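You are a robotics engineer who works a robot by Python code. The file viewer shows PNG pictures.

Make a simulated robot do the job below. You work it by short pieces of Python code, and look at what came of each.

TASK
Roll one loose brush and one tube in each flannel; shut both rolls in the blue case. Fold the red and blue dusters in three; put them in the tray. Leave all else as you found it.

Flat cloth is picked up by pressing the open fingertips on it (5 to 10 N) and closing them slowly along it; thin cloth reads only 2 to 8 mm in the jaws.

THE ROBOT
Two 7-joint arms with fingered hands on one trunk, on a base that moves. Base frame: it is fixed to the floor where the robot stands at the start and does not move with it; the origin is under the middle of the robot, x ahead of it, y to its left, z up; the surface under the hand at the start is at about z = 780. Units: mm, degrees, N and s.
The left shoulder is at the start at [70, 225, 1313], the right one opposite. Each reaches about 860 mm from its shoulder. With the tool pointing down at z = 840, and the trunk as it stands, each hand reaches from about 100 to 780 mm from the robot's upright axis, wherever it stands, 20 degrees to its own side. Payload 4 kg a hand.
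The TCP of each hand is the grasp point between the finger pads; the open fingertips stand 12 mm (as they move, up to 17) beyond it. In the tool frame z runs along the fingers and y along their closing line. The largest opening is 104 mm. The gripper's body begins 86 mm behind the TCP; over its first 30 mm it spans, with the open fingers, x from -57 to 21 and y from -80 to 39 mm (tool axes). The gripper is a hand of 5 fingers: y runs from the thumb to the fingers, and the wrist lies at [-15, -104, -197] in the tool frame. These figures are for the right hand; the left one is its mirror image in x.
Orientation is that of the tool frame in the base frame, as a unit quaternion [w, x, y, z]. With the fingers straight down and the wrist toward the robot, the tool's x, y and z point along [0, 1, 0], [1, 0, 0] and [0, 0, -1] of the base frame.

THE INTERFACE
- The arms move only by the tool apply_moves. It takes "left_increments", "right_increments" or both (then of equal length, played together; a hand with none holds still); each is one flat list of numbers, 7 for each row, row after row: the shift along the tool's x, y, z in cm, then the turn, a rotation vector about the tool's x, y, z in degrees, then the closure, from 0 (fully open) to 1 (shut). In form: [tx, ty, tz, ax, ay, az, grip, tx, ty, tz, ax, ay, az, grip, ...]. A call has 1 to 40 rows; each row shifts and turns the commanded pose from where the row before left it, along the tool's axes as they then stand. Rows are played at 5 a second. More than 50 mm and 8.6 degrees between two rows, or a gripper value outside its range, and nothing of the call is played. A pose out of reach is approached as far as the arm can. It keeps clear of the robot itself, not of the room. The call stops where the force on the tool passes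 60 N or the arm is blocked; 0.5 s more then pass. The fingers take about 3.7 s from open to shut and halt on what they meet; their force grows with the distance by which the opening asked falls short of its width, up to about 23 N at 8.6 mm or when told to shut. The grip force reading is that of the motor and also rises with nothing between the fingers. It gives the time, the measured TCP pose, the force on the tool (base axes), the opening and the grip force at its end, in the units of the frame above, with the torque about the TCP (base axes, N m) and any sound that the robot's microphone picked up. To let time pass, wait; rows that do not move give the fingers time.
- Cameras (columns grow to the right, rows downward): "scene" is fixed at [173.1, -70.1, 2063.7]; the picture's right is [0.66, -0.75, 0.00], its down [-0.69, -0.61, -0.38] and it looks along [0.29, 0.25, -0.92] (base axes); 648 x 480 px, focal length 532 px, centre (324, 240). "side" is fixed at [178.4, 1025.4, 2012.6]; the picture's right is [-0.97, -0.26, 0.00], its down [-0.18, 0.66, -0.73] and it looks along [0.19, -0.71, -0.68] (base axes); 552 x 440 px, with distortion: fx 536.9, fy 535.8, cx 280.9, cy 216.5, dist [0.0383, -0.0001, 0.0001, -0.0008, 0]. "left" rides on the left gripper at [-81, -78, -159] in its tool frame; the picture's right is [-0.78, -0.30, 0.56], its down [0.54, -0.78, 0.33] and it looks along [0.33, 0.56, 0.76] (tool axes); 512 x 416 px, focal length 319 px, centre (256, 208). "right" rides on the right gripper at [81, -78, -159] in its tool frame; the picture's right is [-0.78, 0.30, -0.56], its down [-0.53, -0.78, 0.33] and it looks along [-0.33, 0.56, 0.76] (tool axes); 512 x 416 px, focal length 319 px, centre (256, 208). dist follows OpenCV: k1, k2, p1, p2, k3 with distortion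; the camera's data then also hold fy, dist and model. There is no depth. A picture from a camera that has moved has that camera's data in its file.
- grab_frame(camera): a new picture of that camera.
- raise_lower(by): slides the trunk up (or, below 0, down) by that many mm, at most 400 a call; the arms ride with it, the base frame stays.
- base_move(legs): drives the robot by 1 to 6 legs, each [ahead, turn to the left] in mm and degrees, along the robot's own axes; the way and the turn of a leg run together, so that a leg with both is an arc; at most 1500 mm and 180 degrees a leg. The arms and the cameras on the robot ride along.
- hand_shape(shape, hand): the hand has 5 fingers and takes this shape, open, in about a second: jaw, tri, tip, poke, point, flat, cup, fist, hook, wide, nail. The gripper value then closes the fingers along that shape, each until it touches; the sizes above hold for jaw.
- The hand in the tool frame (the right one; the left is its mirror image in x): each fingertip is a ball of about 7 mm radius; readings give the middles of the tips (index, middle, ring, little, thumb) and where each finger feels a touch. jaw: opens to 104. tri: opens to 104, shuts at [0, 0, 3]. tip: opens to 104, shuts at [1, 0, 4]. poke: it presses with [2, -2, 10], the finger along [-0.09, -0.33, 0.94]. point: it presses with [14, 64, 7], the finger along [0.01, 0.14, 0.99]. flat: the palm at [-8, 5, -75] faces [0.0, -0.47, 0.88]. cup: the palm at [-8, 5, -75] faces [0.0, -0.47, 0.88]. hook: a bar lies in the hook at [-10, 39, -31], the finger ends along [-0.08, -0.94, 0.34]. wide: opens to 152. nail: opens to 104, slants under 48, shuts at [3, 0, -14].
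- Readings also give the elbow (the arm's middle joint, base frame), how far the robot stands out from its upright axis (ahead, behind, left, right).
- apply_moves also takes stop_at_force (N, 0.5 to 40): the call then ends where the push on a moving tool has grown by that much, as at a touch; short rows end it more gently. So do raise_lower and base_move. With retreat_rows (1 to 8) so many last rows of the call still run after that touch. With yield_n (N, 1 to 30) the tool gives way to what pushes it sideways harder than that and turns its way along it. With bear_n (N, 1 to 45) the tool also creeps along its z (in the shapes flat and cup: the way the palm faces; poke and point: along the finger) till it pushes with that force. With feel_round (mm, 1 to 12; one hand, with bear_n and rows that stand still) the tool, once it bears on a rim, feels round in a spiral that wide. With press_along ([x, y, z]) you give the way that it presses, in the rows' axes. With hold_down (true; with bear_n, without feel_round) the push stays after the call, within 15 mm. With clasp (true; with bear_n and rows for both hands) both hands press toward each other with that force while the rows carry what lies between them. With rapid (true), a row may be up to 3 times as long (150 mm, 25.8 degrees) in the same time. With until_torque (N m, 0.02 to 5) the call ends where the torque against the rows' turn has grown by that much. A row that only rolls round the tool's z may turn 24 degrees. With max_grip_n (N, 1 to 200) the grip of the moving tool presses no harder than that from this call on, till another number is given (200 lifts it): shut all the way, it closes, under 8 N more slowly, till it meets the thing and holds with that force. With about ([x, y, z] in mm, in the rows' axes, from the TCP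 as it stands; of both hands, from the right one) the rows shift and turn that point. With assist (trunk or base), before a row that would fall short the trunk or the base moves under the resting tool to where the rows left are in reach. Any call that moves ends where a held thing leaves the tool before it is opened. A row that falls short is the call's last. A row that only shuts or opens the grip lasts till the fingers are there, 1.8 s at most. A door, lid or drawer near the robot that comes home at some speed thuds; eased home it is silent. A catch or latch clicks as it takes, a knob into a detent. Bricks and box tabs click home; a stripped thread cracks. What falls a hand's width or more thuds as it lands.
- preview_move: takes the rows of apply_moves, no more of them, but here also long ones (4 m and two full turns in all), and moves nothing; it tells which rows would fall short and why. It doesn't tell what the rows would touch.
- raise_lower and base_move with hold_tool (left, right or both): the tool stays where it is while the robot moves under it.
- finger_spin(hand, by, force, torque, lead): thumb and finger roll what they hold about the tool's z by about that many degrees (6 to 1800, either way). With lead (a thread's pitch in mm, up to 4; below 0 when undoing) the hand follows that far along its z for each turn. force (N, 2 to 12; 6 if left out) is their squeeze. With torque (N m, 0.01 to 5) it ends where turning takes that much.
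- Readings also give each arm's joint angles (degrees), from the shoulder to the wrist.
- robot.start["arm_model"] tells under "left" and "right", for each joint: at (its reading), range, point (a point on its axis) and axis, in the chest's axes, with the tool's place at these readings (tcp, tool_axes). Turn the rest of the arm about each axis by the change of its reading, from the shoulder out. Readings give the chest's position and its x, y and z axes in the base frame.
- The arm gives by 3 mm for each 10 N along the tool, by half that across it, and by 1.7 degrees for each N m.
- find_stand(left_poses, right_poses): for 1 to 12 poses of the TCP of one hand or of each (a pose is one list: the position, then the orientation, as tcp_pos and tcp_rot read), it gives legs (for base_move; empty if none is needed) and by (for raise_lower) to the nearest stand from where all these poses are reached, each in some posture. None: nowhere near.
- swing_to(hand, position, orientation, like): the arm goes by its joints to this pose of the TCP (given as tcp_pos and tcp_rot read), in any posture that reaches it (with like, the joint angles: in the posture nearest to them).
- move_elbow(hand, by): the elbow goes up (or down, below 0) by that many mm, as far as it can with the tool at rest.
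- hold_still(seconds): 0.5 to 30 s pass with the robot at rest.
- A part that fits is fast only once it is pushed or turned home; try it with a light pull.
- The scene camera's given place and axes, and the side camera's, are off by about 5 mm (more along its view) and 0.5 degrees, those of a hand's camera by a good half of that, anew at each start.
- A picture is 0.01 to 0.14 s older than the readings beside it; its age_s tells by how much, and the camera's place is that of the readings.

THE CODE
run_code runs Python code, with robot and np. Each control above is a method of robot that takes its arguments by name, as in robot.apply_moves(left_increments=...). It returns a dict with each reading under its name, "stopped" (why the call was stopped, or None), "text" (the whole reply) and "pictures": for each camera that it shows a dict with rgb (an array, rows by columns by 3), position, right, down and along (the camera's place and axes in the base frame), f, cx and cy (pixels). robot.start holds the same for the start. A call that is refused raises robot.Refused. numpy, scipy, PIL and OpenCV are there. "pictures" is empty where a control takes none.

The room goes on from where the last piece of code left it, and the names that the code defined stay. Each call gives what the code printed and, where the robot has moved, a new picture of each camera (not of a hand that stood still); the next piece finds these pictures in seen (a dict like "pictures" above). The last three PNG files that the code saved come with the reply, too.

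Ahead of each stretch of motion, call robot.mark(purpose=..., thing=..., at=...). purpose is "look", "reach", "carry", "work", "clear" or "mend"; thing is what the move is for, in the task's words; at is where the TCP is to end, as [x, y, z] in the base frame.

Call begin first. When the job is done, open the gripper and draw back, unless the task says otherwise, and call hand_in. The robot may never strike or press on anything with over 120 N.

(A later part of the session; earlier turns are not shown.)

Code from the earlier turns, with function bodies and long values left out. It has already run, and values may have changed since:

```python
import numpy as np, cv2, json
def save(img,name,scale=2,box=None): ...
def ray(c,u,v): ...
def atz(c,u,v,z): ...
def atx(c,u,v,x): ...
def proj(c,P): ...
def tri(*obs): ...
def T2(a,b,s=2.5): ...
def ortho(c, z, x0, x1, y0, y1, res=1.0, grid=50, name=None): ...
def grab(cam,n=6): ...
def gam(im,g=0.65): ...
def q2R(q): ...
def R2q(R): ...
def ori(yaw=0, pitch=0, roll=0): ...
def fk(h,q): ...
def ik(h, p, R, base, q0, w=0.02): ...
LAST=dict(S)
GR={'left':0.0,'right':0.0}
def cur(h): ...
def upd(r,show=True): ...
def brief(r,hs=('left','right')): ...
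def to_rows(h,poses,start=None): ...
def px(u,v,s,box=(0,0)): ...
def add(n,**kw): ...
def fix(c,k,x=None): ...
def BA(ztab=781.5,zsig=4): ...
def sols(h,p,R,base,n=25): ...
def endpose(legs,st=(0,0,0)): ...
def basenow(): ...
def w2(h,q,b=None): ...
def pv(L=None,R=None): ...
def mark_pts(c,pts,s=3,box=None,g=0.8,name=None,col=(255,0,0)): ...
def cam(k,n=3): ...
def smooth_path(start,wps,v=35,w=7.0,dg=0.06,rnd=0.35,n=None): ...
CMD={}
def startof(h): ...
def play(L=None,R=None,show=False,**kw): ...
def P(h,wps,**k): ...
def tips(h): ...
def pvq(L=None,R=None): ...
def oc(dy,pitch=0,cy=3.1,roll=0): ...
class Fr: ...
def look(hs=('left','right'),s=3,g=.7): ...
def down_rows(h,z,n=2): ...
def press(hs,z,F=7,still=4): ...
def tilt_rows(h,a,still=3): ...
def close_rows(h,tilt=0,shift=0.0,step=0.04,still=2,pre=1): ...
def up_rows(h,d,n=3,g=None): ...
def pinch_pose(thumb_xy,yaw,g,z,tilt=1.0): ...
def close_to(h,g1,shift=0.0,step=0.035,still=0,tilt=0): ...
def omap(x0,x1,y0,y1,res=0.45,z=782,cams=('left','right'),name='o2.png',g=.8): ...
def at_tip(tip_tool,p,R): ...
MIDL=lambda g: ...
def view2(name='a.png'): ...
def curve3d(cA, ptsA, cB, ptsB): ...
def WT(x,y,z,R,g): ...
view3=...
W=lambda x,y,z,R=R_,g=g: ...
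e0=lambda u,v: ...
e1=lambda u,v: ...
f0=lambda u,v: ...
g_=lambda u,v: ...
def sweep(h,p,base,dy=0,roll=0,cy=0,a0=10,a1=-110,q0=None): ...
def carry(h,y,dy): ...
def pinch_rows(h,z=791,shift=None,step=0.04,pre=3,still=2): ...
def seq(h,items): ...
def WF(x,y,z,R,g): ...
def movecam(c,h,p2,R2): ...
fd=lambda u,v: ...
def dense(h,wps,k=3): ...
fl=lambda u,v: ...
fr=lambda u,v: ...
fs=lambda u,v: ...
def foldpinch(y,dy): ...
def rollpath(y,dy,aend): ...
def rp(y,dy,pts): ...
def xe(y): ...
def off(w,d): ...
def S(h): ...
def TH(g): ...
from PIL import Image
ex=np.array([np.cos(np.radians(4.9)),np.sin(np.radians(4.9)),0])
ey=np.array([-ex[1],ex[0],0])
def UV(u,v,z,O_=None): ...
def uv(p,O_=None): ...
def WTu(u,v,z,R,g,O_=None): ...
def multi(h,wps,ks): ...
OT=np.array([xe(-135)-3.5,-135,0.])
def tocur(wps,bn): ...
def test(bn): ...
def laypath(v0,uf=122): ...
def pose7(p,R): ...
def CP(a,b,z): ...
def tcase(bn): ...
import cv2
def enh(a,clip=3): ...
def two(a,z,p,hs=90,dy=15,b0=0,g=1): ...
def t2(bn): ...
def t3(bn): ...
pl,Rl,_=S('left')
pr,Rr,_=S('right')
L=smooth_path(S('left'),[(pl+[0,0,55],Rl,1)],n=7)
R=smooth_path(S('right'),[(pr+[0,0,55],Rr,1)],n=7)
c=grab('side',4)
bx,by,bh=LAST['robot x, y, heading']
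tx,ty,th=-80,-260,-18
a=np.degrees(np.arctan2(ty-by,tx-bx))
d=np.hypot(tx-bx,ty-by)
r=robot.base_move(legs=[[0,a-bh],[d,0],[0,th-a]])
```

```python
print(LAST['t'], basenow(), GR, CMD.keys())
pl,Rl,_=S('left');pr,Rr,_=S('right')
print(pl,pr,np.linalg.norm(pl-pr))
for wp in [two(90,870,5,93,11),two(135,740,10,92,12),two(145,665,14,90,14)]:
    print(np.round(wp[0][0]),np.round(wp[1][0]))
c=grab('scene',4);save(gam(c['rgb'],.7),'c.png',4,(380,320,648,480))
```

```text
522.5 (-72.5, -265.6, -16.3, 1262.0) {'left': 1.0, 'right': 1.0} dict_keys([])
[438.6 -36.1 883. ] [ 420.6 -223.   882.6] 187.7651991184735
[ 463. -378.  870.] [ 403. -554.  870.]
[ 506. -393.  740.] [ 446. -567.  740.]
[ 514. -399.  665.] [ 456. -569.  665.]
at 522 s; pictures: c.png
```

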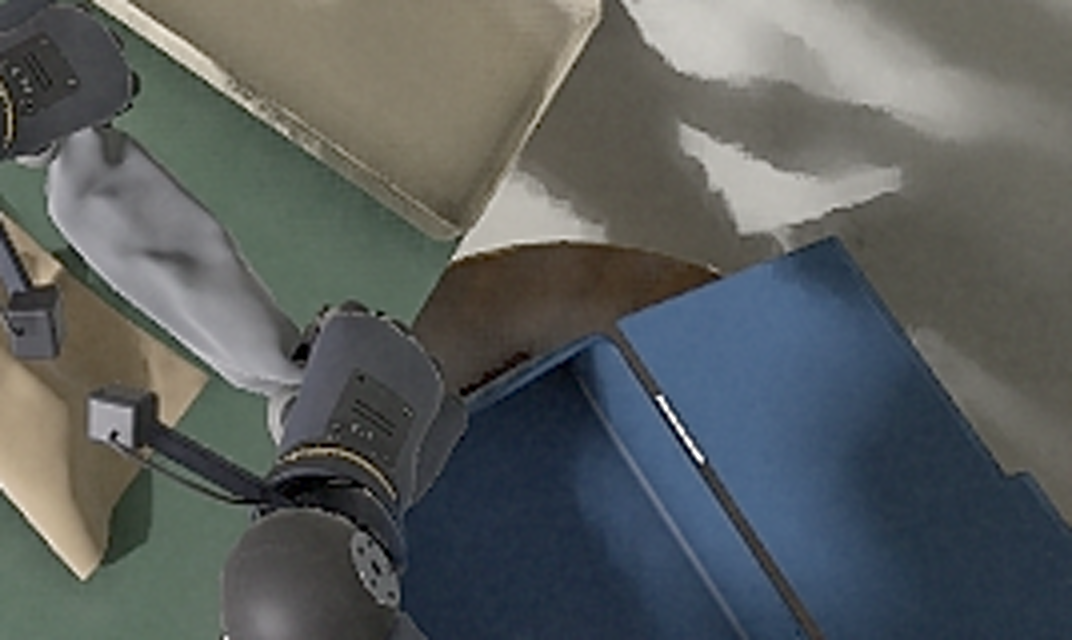

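```python
b=basenow()
w1=two(105,872,6,93,12)
L=smooth_path(S('left'),[w1[0]],v=25);R=smooth_path(S('right'),[w1[1]],v=25,n=len(L))
pvq(L,R)
def tabdist(P):
    # distance to table slab (table frame)
    q=P-OT; u=q@ex; v=q@ey
    du=np.maximum(0,-u); dv=np.maximum(0,(-148)-v); dz=np.maximum(0,P[:,2]-780)+np.maximum(0,755-P[:,2])
    return np.sqrt(du**2+dv**2+dz**2)
c=cam('scene',2)
for (u,v) in [(494,379),(437,478)]:
    p=atz(c,u,v,780);print(p,uv(p,OT))
for cz in (1262,1200,1160):
  for wp in [two(105,872-(1262-cz),6,93,12),two(145,700,12,92,13),two(150,658,14,90,14)]:
    out=[]
    for h,w in zip(('left','right'),wp):
        q,e,pts=ik(h,w[0],w[1],(b[0],b[1],b[2],cz),np.array(LAST[h+'_joint angles']))
        seg=np.vstack([pts[3]+(pts[5]-pts[3])*t for t in np.linspace(0,1,11)]+[pts[5]+(w[0]-pts[5])*t for t in np.linspace(0,1,11)])
        out.append((h,round(e,1),np.round(q),np.round(pts[3]),np.round(pts[5]),round(tabdist(seg).min())))
    print(cz,np.round(wp[0][0]));[print('   ',o) for o in out]
```

```text
PREVIEW 16 every row is in reach
[ 568.4 -251.9  780. ] [ 394. -151.  780.]
[ 312.1 -278.9  780. ] [ 136. -156.  780.]
1262 [ 478. -383.  872.]
    ('left', np.float64(0.0), array([ 39.,  24., -60.,  98.,  13., -69.,  47.]), array([ 283.,  -15., 1027.]), array([ 377., -310., 1058.]), 156)
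    ('right', np.float64(0.0), array([ 53.,  43., -80., 106.,  20., -60.,  66.]), array([  68., -762., 1112.]), array([ 293., -554., 1058.]), 310)
1262 [ 515. -397.  700.]
    ('left', np.float64(0.0), array([ 31.,  11., -60.,  61.,  -8., -34.,  53.]), array([240., -74., 986.]), array([ 398., -316.,  872.]), 89)
    ('right', np.float64(0.0), array([ 41.,  28., -83.,  70.,  -7., -35.,  81.]), array([  82., -690., 1037.]), array([ 313., -562.,  872.]), 299)
1262 [ 519. -400.  658.]
    ('left', np.float64(0.0), array([ 30.,   5., -57.,  46., -21., -23.,  60.]), array([ 228., -107.,  981.]), array([ 397., -316.,  826.]), 68)
    ('right', np.float64(0.0), array([ 37.,  22., -81.,  57., -19., -28.,  88.]), array([  86., -657., 1015.]), array([ 313., -562.,  826.]), 293)
1200 [ 478. -383.  810.]
    ('left', np.float64(0.0), array([ 39.,  24., -60.,  98.,  13., -69.,  47.]), array([283., -15., 965.]), array([ 377., -310.,  996.]), 127)
    ('right', np.float64(0.0), array([ 53.,  43., -80., 106.,  20., -60.,  66.]), array([  68., -762., 1050.]), array([ 293., -554.,  996.]), 297)
1200 [ 515. -397.  700.]
    ('left', np.float64(0.0), array([ 33.,  16., -61.,  75.,  -1., -45.,  50.]), array([255., -47., 936.]), array([ 398., -316.,  872.]), 89)
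    ('right', np.float64(0.0), array([ 45.,  34., -84.,  83.,   1., -43.,  75.]), array([  80., -721., 1002.]), array([ 313., -562.,  872.]), 299)
1200 [ 519. -400.  658.]
    ('left', np.float64(0.0), array([ 31.,  13., -60.,  65.,  -8., -36.,  53.]), array([242., -66., 926.]), array([ 397., -316.,  826.]), 62)
    ('right', np.float64(0.0), array([ 42.,  30., -83.,  73.,  -8., -37.,  80.]), array([  81., -698.,  981.]), array([ 313., -562.,  826.]), 293)
1160 [ 478. -383.  770.]
    ('left', np.float64(0.0), array([ 39.,  24., -60.,  98.,  13., -69.,  47.]), array([283., -15., 925.]), array([ 377., -310.,  956.]), 111)
    ('right', np.float64(0.0), array([ 53.,  43., -80., 106.,  20., -60.,  66.]), array([  68., -762., 1010.]), array([ 293., -554.,  956.]), 294)
1160 [ 515. -397.  700.]
    ('left', np.float64(0.0), array([ 35.,  19., -61.,  82.,   3., -51.,  48.]), array([265., -37., 905.]), array([ 398., -316.,  872.]), 89)
    ('right', np.float64(0.0), array([ 48.,  37., -83.,  90.,   6., -47.,  72.]), array([  78., -736.,  979.]), array([ 313., -562.,  872.]), 299)
1160 [ 519. -400.  658.]
    ('left', np.float64(0.0), array([ 32.,  16., -60.,  74.,  -4., -42.,  50.]), array([252., -50., 894.]), array([ 397., -316.,  826.]), 58)
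    ('right', np.float64(0.0), array([ 45.,  34., -84.,  82.,  -2., -41.,  77.]), array([  80., -718.,  959.]), array([ 313., -562.,  826.]), 293)
at 522 s; pictures: scene, side
```

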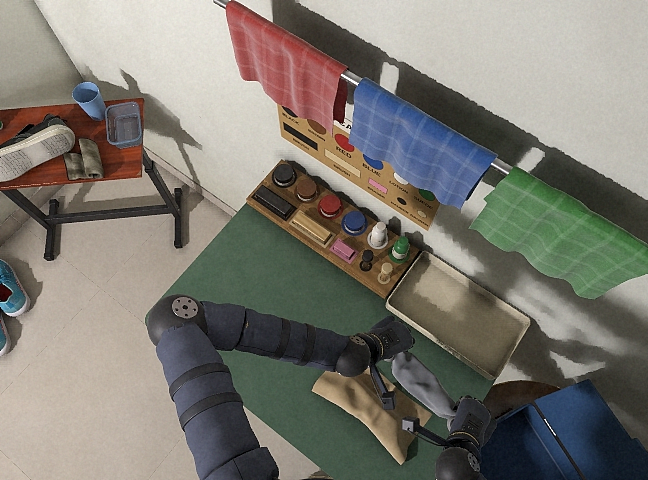

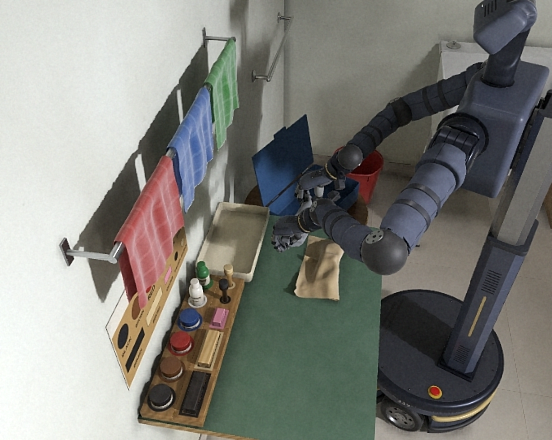

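```python
w1=two(105,868,4,93.5,11,-4);w2=two(140,745,7,93,11.5,-4)
L=smooth_path(S('left'),[w1[0],w2[0]],v=24,rnd=.6);R=smooth_path(S('right'),[w1[1],w2[1]],v=24,rnd=.6,n=len(L))
print(len(L),[round(np.linalg.norm(a[0]-b_[0]),1) for a,b_ in zip(L,R)])
if pvq(L,R):
    robot.mark(purpose='carry',thing='grey flannel roll',at=[float(x) for x in CP(148,-97,660)])
    r=play(L,R)
```

```text
22 [np.float64(187.7), np.float64(187.6), np.float64(187.5), np.float64(187.4), np.float64(187.4), np.float64(187.4), np.float64(187.5), np.float64(187.6), np.float64(187.8), np.float64(188.0), np.float64(188.2), np.float64(188.5), np.float64(188.9), np.float64(188.7), np.float64(188.4), np.float64(187.7), np.float64(187.1), np.float64(186.6), np.float64(186.4), np.float64(186.2), np.float64(186.1), np.float64(186.0)]
PREVIEW 22 every row is in reach
t 527.3 stopped None
  left [508.5, -399.6, 745.2] F [-0.4, 1.3, -0.1] gap 3.8 gf 23.7 q [32.7, 13.9, -58.5, 71.3, 3.7, -46.5, 45.7]
  right [447.6, -573.8, 743.8] F [0.0, 0.9, 0.7] gap 7.0 gf 22.8 q [44.6, 32.8, -81.7, 79.6, 9.3, -42.5, 69.3]
   err left [-0.8 -1.7  0.2] 0.3
   err right [-1.2 -0.  -1.2] 0.3
    ["left joints allow a turn about the tool's z of: [40.0, -60.0]", "right joints allow a turn about the tool's z of: [120.0, -50.0]"]
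at 527 s; pictures: scene, right, left, side
```

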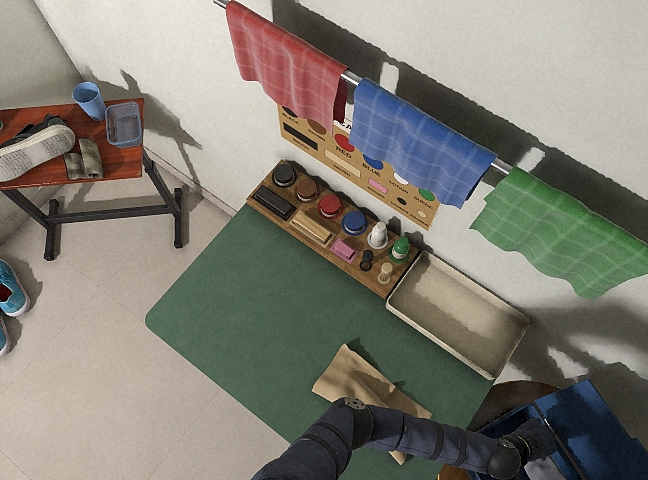

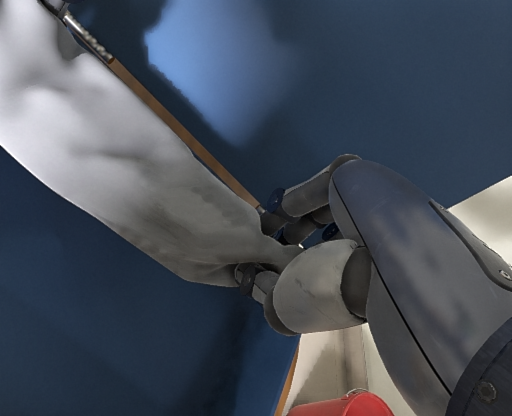

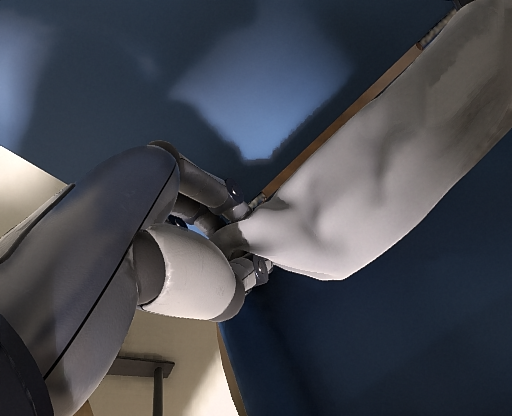

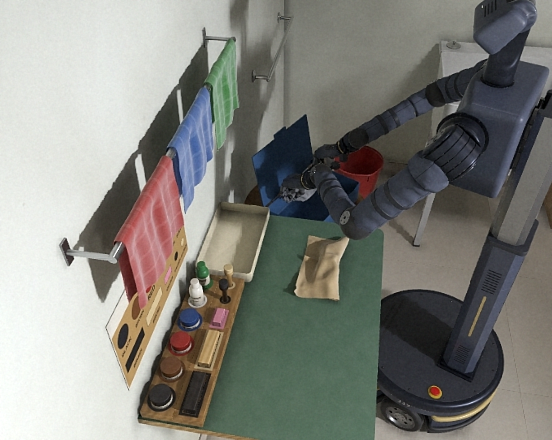

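```python
def draw_case(c,g=.55,sc=1.6):
    im=cv2.resize(gam(c['rgb'],g),None,fx=sc,fy=sc,interpolation=cv2.INTER_CUBIC)
    def ln(p,q,col):
        Pn=np.array([p+(q-p)*t for t in np.linspace(0,1,30)])
        ok=((Pn-np.array(c['position']))@np.array(c['along']))>20
        u=proj(c,Pn)[ok]
        for x in u:
            if np.all(np.abs(x)<5000): cv2.circle(im,(int((x[0]+.5)*sc),int((x[1]+.5)*sc)),1,col,-1)
    for z,col in ((713,(255,255,0)),(635,(255,0,0))):
        cs=[CP(0,157,z),CP(197,157,z),CP(197,-157,z),CP(0,-157,z)]
        for i in range(4): ln(cs[i],cs[(i+1)%4],col)
    return im
Image.fromarray(np.hstack([draw_case(cam('left',4)),draw_case(cam('right',4))])).save('a.png')
```

```text
at 527 s; pictures: a.png
```

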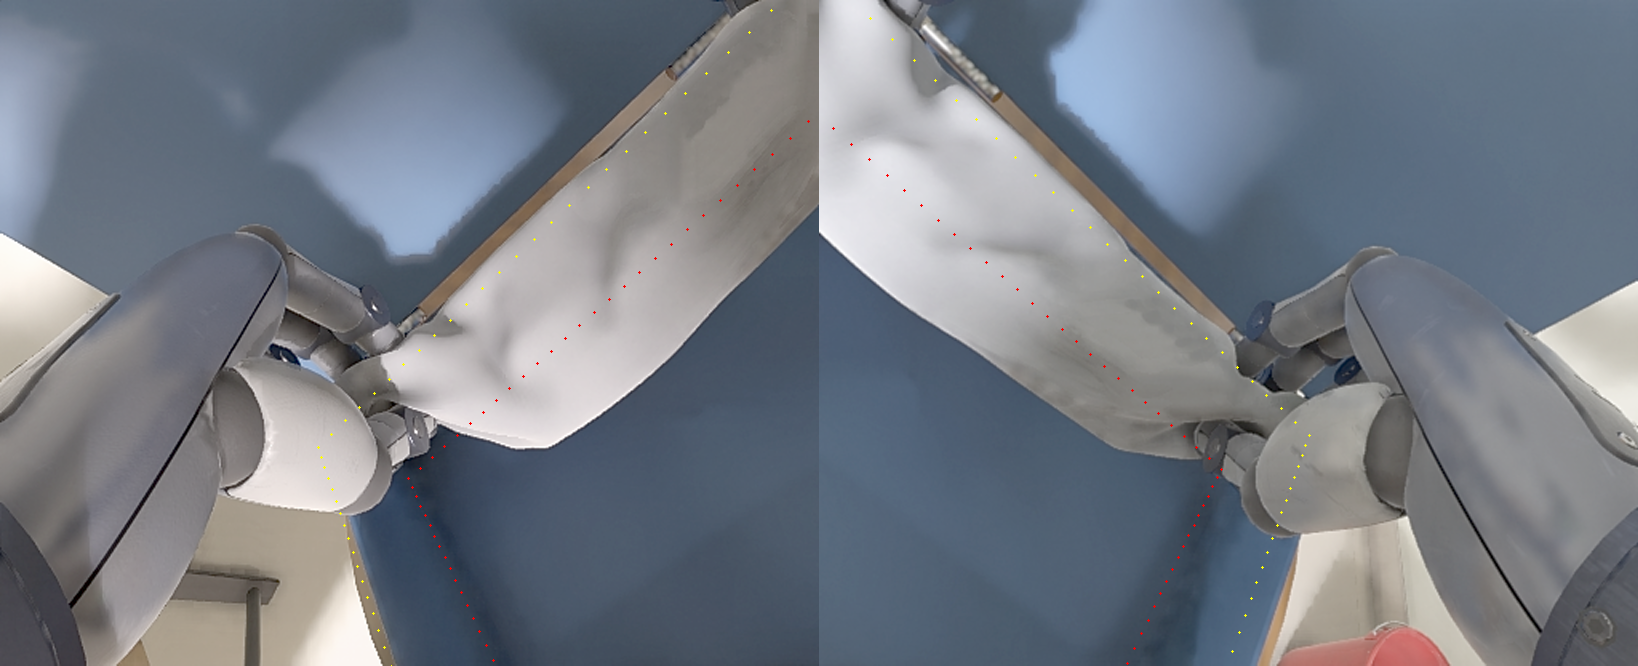

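```python
w3=two(148,653,7,91,12,-2)
L=smooth_path(S('left'),[w3[0]],n=16);R=smooth_path(S('right'),[w3[1]],n=16)
if pvq(L,R):
    robot.mark(purpose='carry',thing='grey flannel roll',at=[float(x) for x in w3[1][0]])
    r=play(L,R,stop_at_force=10)
Image.fromarray(np.hstack([draw_case(cam('left',4)),draw_case(cam('right',4))])).save('a.png')
```

```text
PREVIEW 16 every row is in reach
t 531.8 stopped None
  left [517.1, -400.7, 652.6] F [0.1, 2.1, 1.4] gap 3.8 gf 22.8 q [33.1, 3.9, -58.5, 42.8, -4.3, -26.7, 50.4]
  right [456.3, -572.4, 652.3] F [-1.3, 0.8, 1.9] gap 7.0 gf 22.8 q [38.6, 21.1, -79.3, 54.7, 0.3, -27.6, 72.0]
   err left [ 0.2 -0.2 -0.4] 0.3
   err right [-1.4  0.2 -0.7] 0.3
    ["left joints allow a turn about the tool's z of: [20.0, -40.0]", "right joints allow a turn about the tool's z of: [80.0, -60.0]"]
at 532 s; pictures: scene, right, left, side, a.png
```

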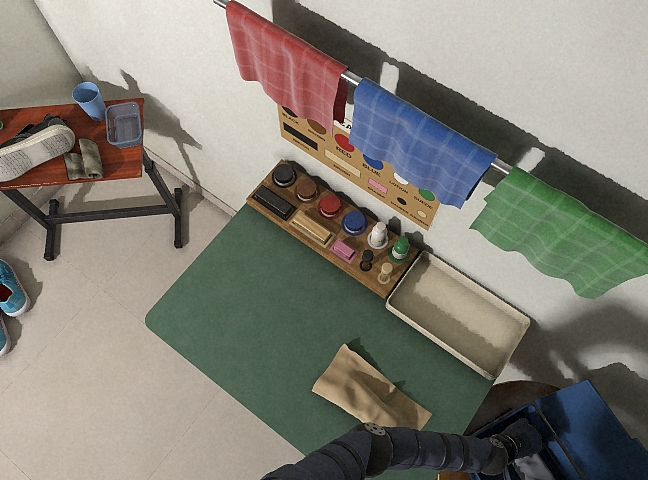

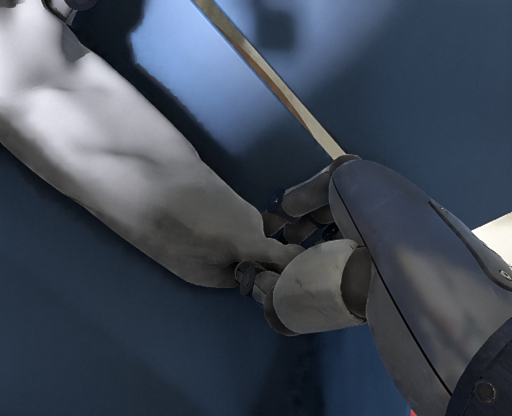

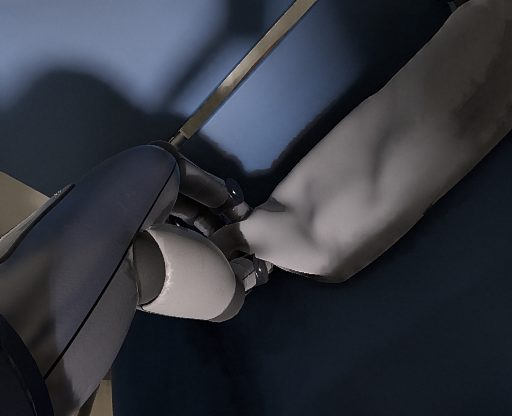

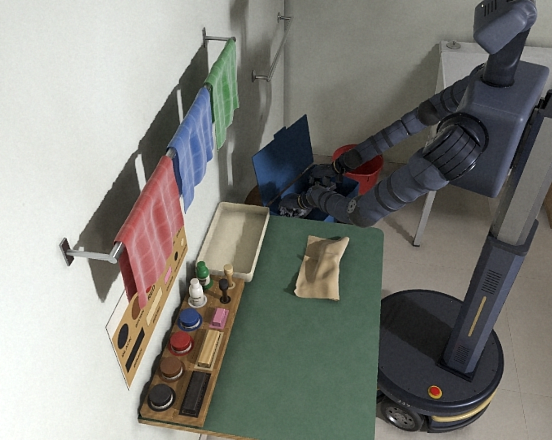

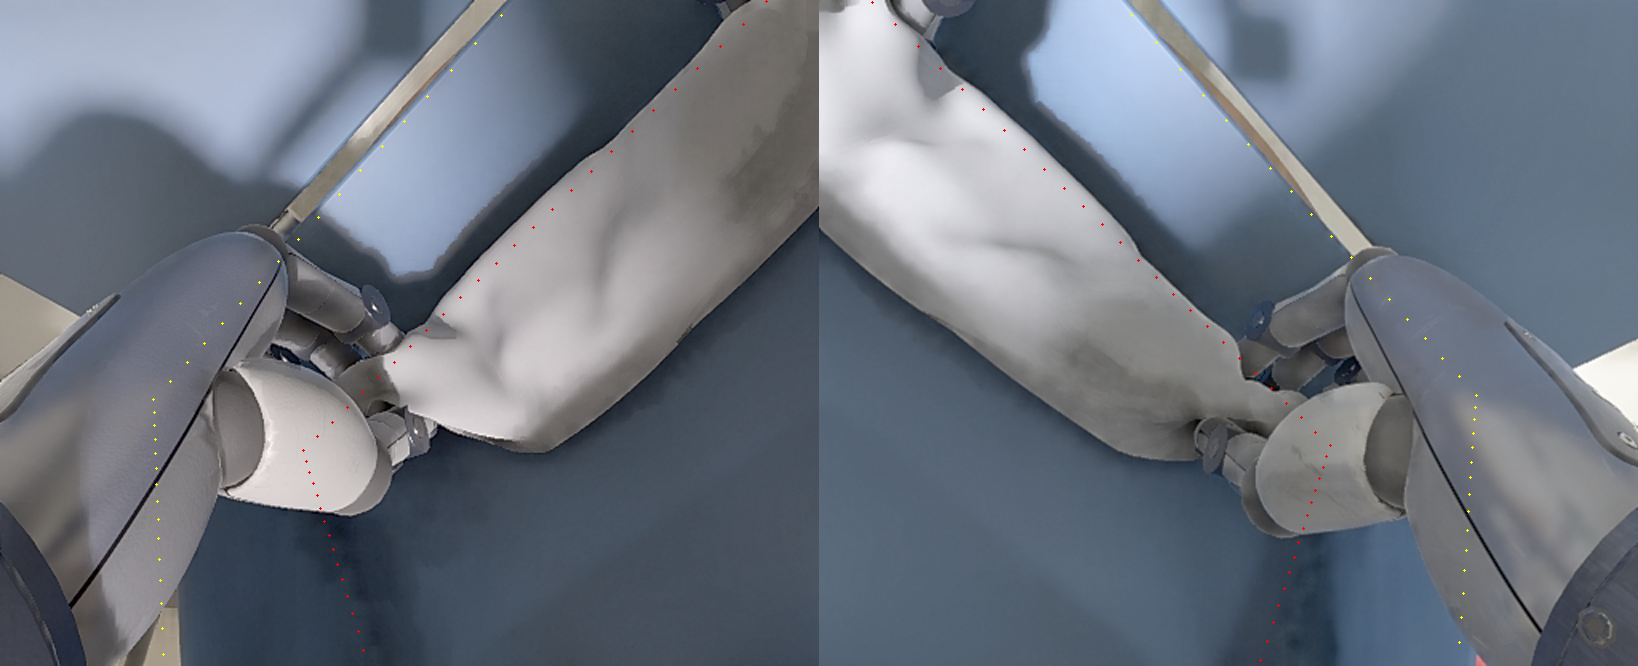

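```python
wa=two(146,650,7,91,12,-2,g=.9);wb=two(142,651,7,92,12,-2,g=.55);wc=two(132,745,6,93,11.5,-4,g=.5)
robot.mark(purpose='clear',thing='grey flannel roll',at=[float(x) for x in wc[1][0]])
L=multi('left',[wa[0],wb[0]],[3,7]);R=multi('right',[wa[1],wb[1]],[3,7])
L+=smooth_path(wb[0],[wc[0]],n=8);R+=smooth_path(wb[1],[wc[1]],n=8)
r=play(L,R)
Image.fromarray(np.hstack([draw_case(cam('left',4)),draw_case(cam('right',4))])).save('a.png')
```

```text
t 537.2 stopped None
  left [501.7, -395.7, 744.9] F [0.6, 2.2, -0.7] gap 51.3 gf 0.1 q [32.3, 14.6, -58.8, 72.9, 4.3, -47.8, 45.8]
  right [439.3, -571.8, 743.9] F [-0.5, 0.5, -1.3] gap 51.0 gf 0.1 q [43.9, 33.5, -81.2, 81.2, 10.2, -43.5, 68.5]
   err left [-0.1 -0.4 -0.1] 0.3
   err right [-1.9 -0.6 -1.1] 0.3
    ["left joints allow a turn about the tool's z of: [40.0, -60.0]", "right joints allow a turn about the tool's z of: [130.0, -40.0]"]
at 537 s; pictures: scene, right, left, side, a.png
```

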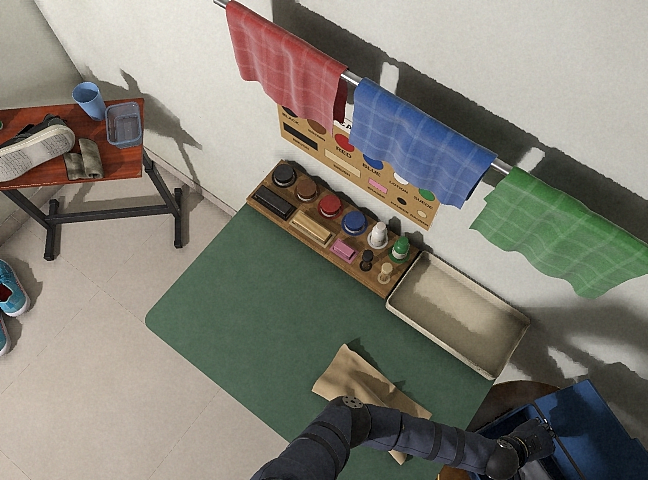

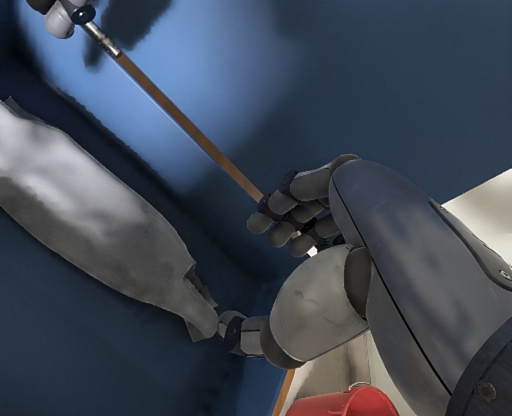

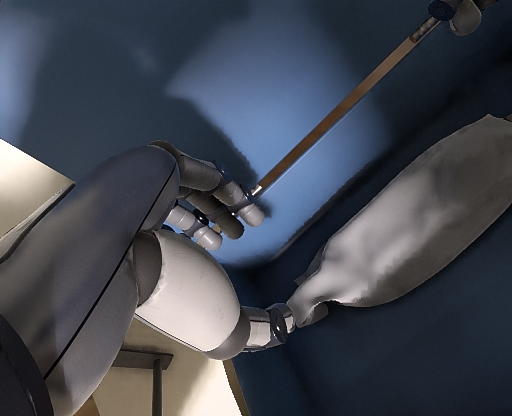

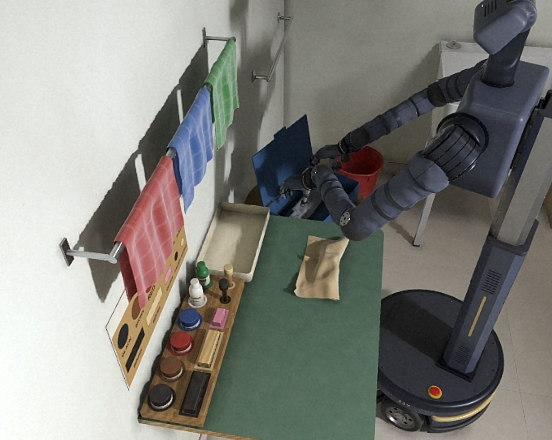

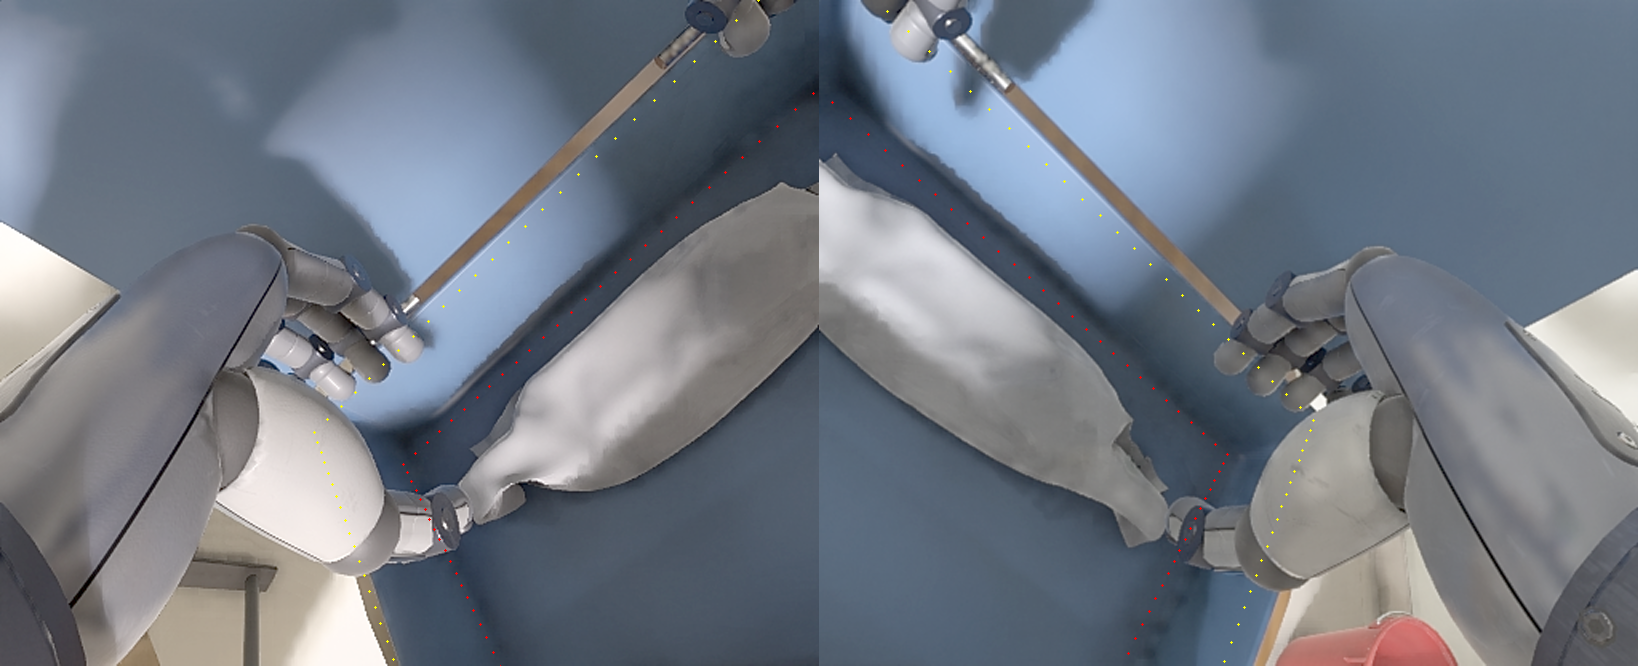

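```python
w1=two(90,865,4,95,11,-4,g=.35)
hl=(UV(160,145,850,OT),oc(-11,2,4.9),.05);hr=(UV(160,-52,850,OT),oc(11,2,4.9),.05)
L=smooth_path(S('left'),[w1[0],hl],v=30,rnd=.7);R=smooth_path(S('right'),[w1[1],hr],v=30,rnd=.7,n=len(L))
if pvq(L,R):
    robot.mark(purpose='reach',thing='tan flannel roll',at=[float(x) for x in UV(160,-52,791,OT)])
    r=play(L,R)
    omap(220,470,-260,110,res=.5,z=785)
```

```text
PREVIEW 21 every row is in reach
t 541.8 stopped None
  left [309.6, 23.1, 849.5] F [-0.2, 1.0, 0.0] gap 96.6 gf 0.1 q [-20.8, 98.2, -47.3, 134.3, -21.4, -49.2, 119.9]
  right [326.4, -172.9, 849.8] F [-1.3, -2.3, -0.6] gap 97.1 gf 0.0 q [45.2, -4.8, -92.4, 94.7, 9.7, -79.5, 67.7]
   err left [-0.5 -0.  -0.5] 0.3
   err right [-0.6  0.2 -0.2] 0.1
    ["left joints allow a turn about the tool's z of: [40.0, -100.0]", "right joints allow a turn about the tool's z of: [20.0, -130.0]"]
at 542 s; pictures: scene, right, left, side, o2.png
```

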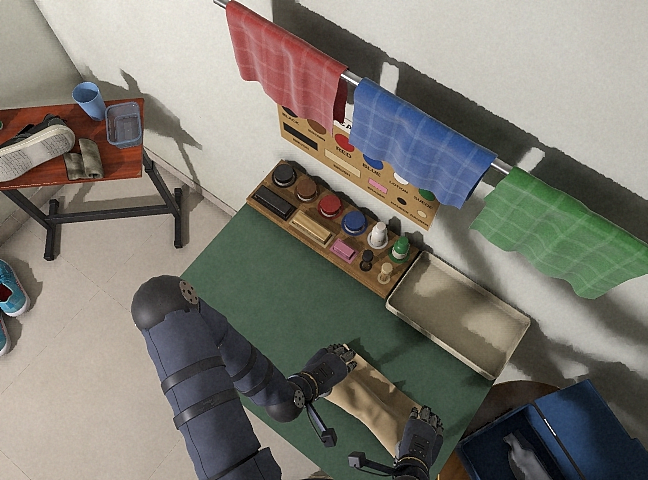

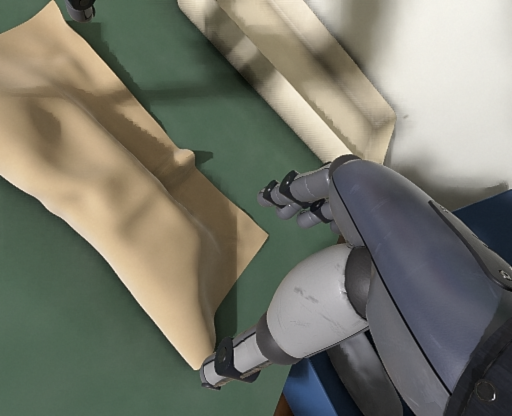

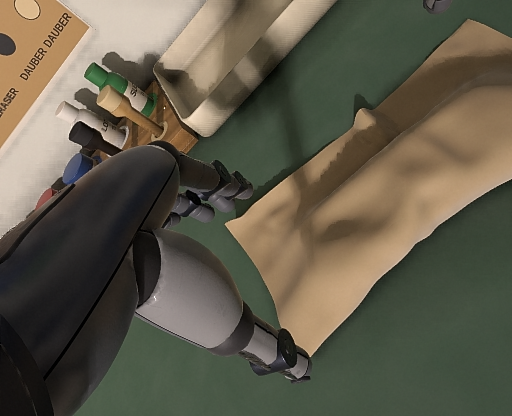

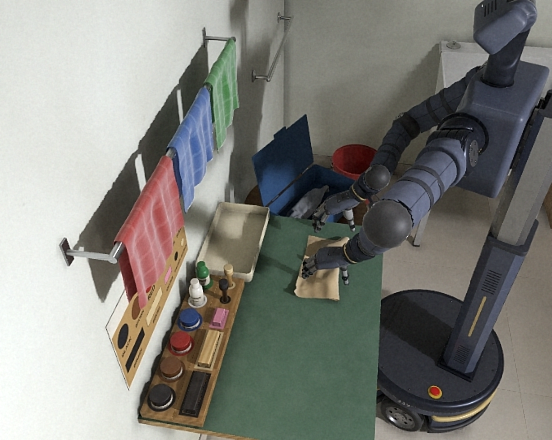

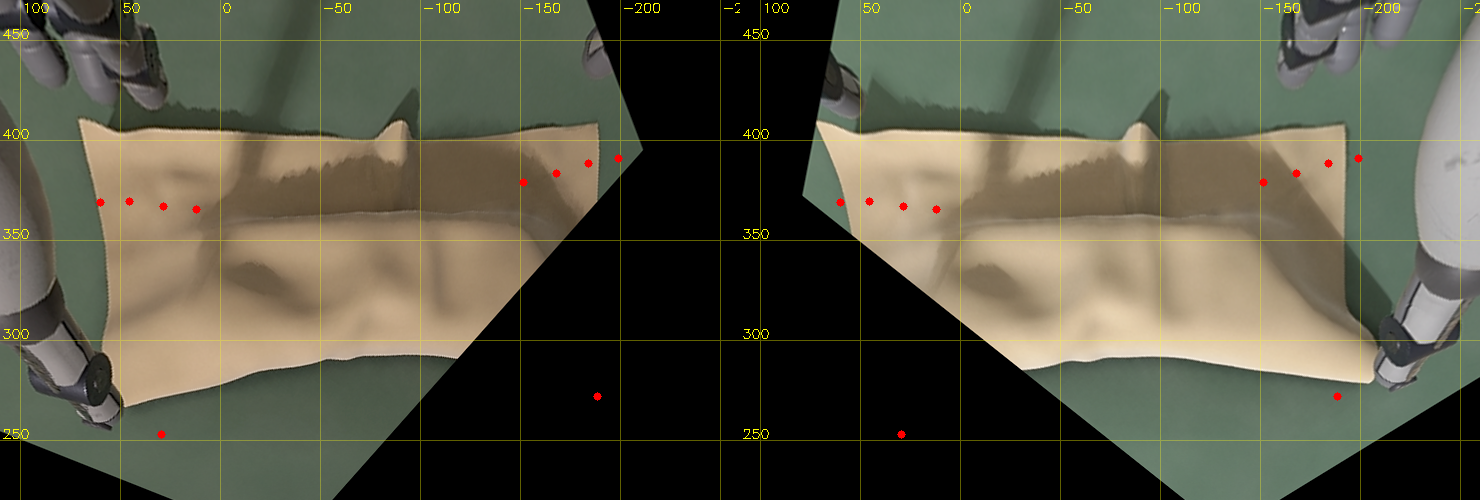

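```python
gl=(UV(157,147,790.6,OT),oc(-11,2,4.9),.17);gr=(UV(153,-52,790.8,OT),oc(11,2,4.9),.17)
ml=(UV(157,147,815,OT),oc(-11,2,4.9),.15);mr=(UV(153,-52,815,OT),oc(11,2,4.9),.15)
L=smooth_path(S('left'),[ml,gl],n=10);R=smooth_path(S('right'),[mr,gr],n=10)
if pvq(L,R):
    robot.mark(purpose='reach',thing='tan flannel roll',at=[float(x) for x in gr[0]])
    r=play(L,R)
    view3('a.png');omap(220,470,-260,110,res=.5,z=785)
    print([uv(t,OT) for t in tips('left')],[uv(t,OT) for t in tips('right')])
```

```text
PREVIEW 10 every row is in reach
t 544.2 stopped None
  left [306.4, 24.9, 791.3] F [2.4, 0.9, 3.9] gap 85.3 gf 0.1 q [-21.3, 86.0, -47.4, 124.8, -24.2, -46.9, 114.1]
  right [319.5, -173.8, 792.0] F [0.0, 0.7, 3.4] gap 87.6 gf 0.0 q [38.4, -4.1, -93.4, 87.9, 3.1, -72.3, 67.2]
   err left [-0.6  0.   0.7] 0.3
   err right [-0.5 -0.1  1.2] 0.1
    ['left_touch: [-, -, -, -, [-3.1, -56.6, 9.5]]', 'right_touch: [-, -, -, -, [3.0, -55.5, 9.7]]', "left joints allow a turn about the tool's z of: [40.0, -120.0]", "right joints allow a turn about the tool's z of: [20.0, -60.0]"]
[array([204., 132., 789.]), array([208., 148., 789.]), array([212., 165., 793.]), array([215., 180., 810.]), array([107., 156., 786.])] [array([201., -37., 790.]), array([204., -53., 790.]), array([207., -69., 795.]), array([208., -84., 808.]), array([102., -62., 788.])]
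at 544 s; pictures: scene, right, left, side, a.png, o2.png
```

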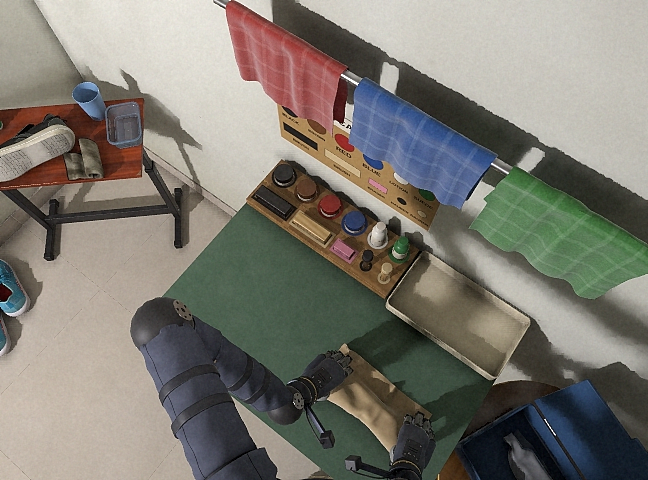

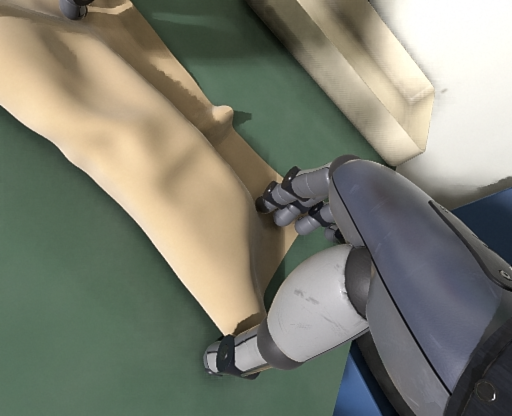

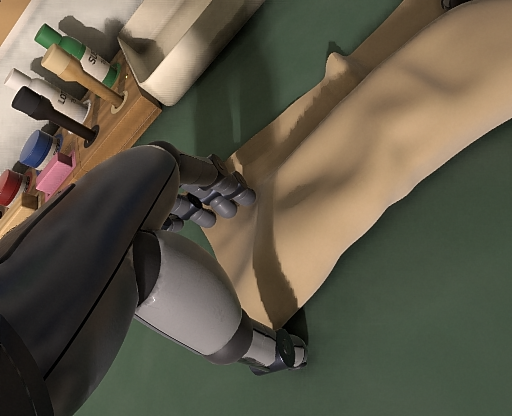

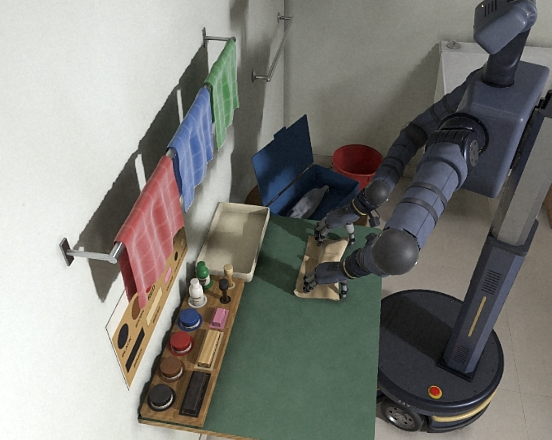

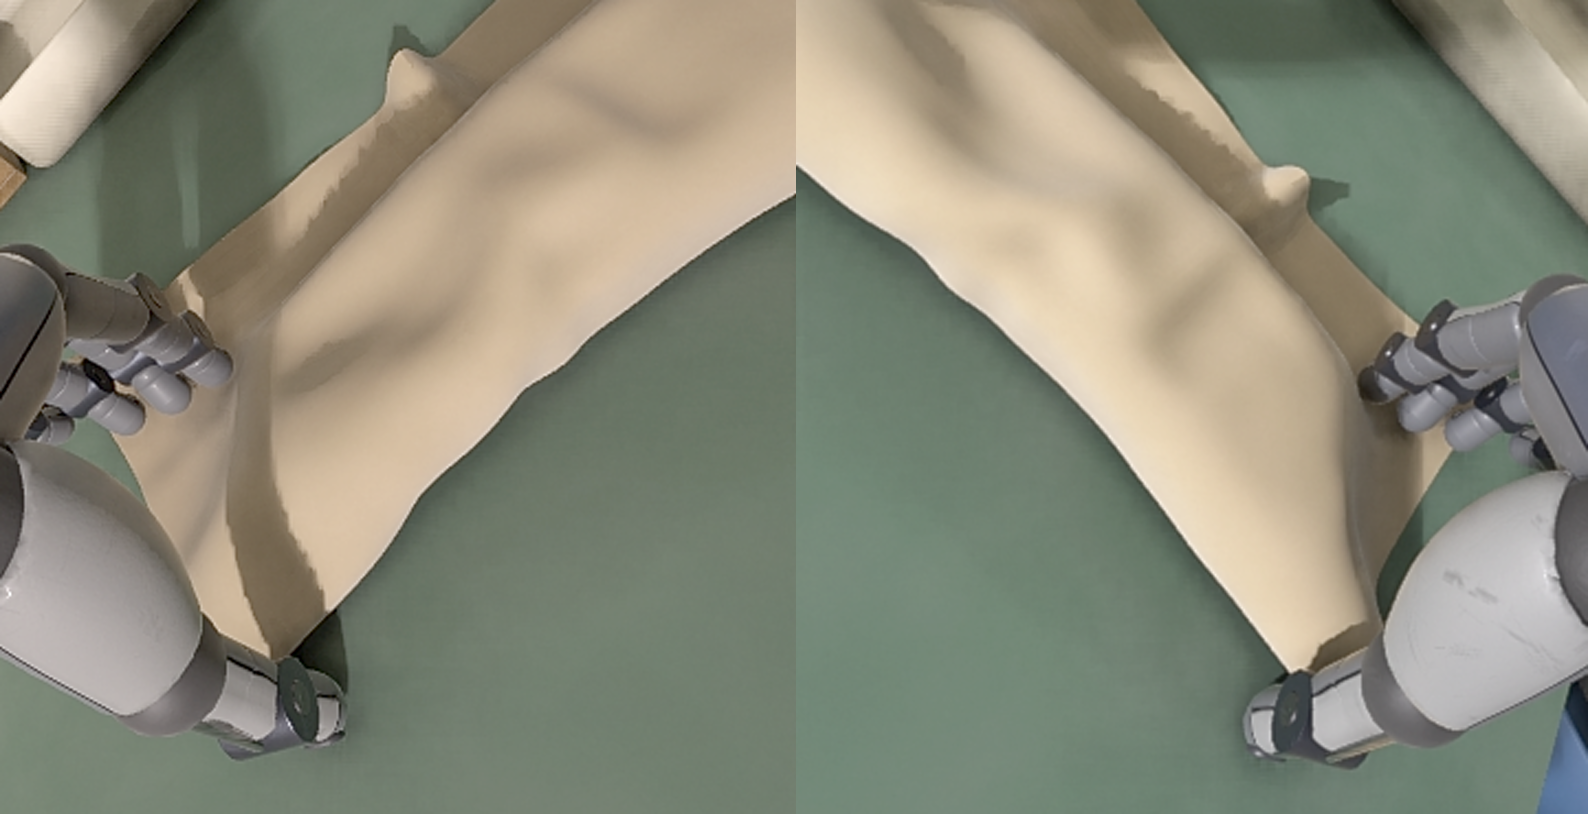

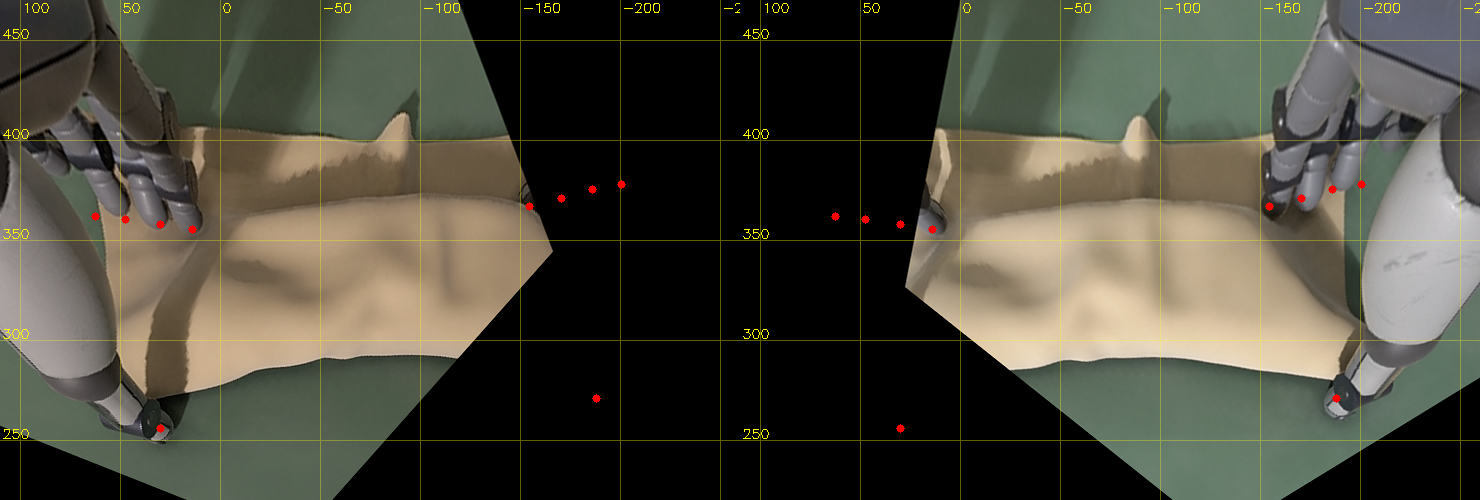

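```python
a1=(UV(157,147,790.0,OT),oc(-11,0.3,4.9),.27);b1=(UV(153,-52,790.0,OT),oc(11,0.3,4.9),.27)
a2=(UV(159,146,790.2,OT),oc(-11,1,4.9),1);b2=(UV(158,-51,790.2,OT),oc(11,1,4.9),1)
L=multi('left',[a1,a2,a2],[3,18,3]);R=multi('right',[b1,b2,b2],[3,18,3])
robot.mark(purpose='reach',thing='tan flannel roll',at=[float(x) for x in b2[0]])
r=play(L,R)
view3('a.png');omap(220,470,-260,110,res=.5,z=785)
```

```text
t 554.1 stopped None
  left [307.0, 23.8, 791.3] F [-0.8, 3.1, 2.9] gap 4.1 gf 23.0 q [-20.9, 86.3, -47.2, 124.7, -22.5, -45.6, 113.4]
  right [324.1, -172.7, 791.7] F [-0.2, -1.0, 4.6] gap 6.1 gf 23.3 q [38.6, -4.9, -92.5, 86.4, 4.4, -72.2, 66.5]
   err left [-2.1 -0.2  1.1] 0.2
   err right [-0.8 -0.4  1.5] 0.4
    ['left_mean force: [-0.03, 3.95, 2.81]', 'right_mean force: [-0.14, -1.02, 3.99]', "left joints allow a turn about the tool's z of: [40.0, -120.0]", "right joints allow a turn about the tool's z of: [10.0, -60.0]"]
at 554 s; pictures: scene, right, left, side, a.png, o2.png
```

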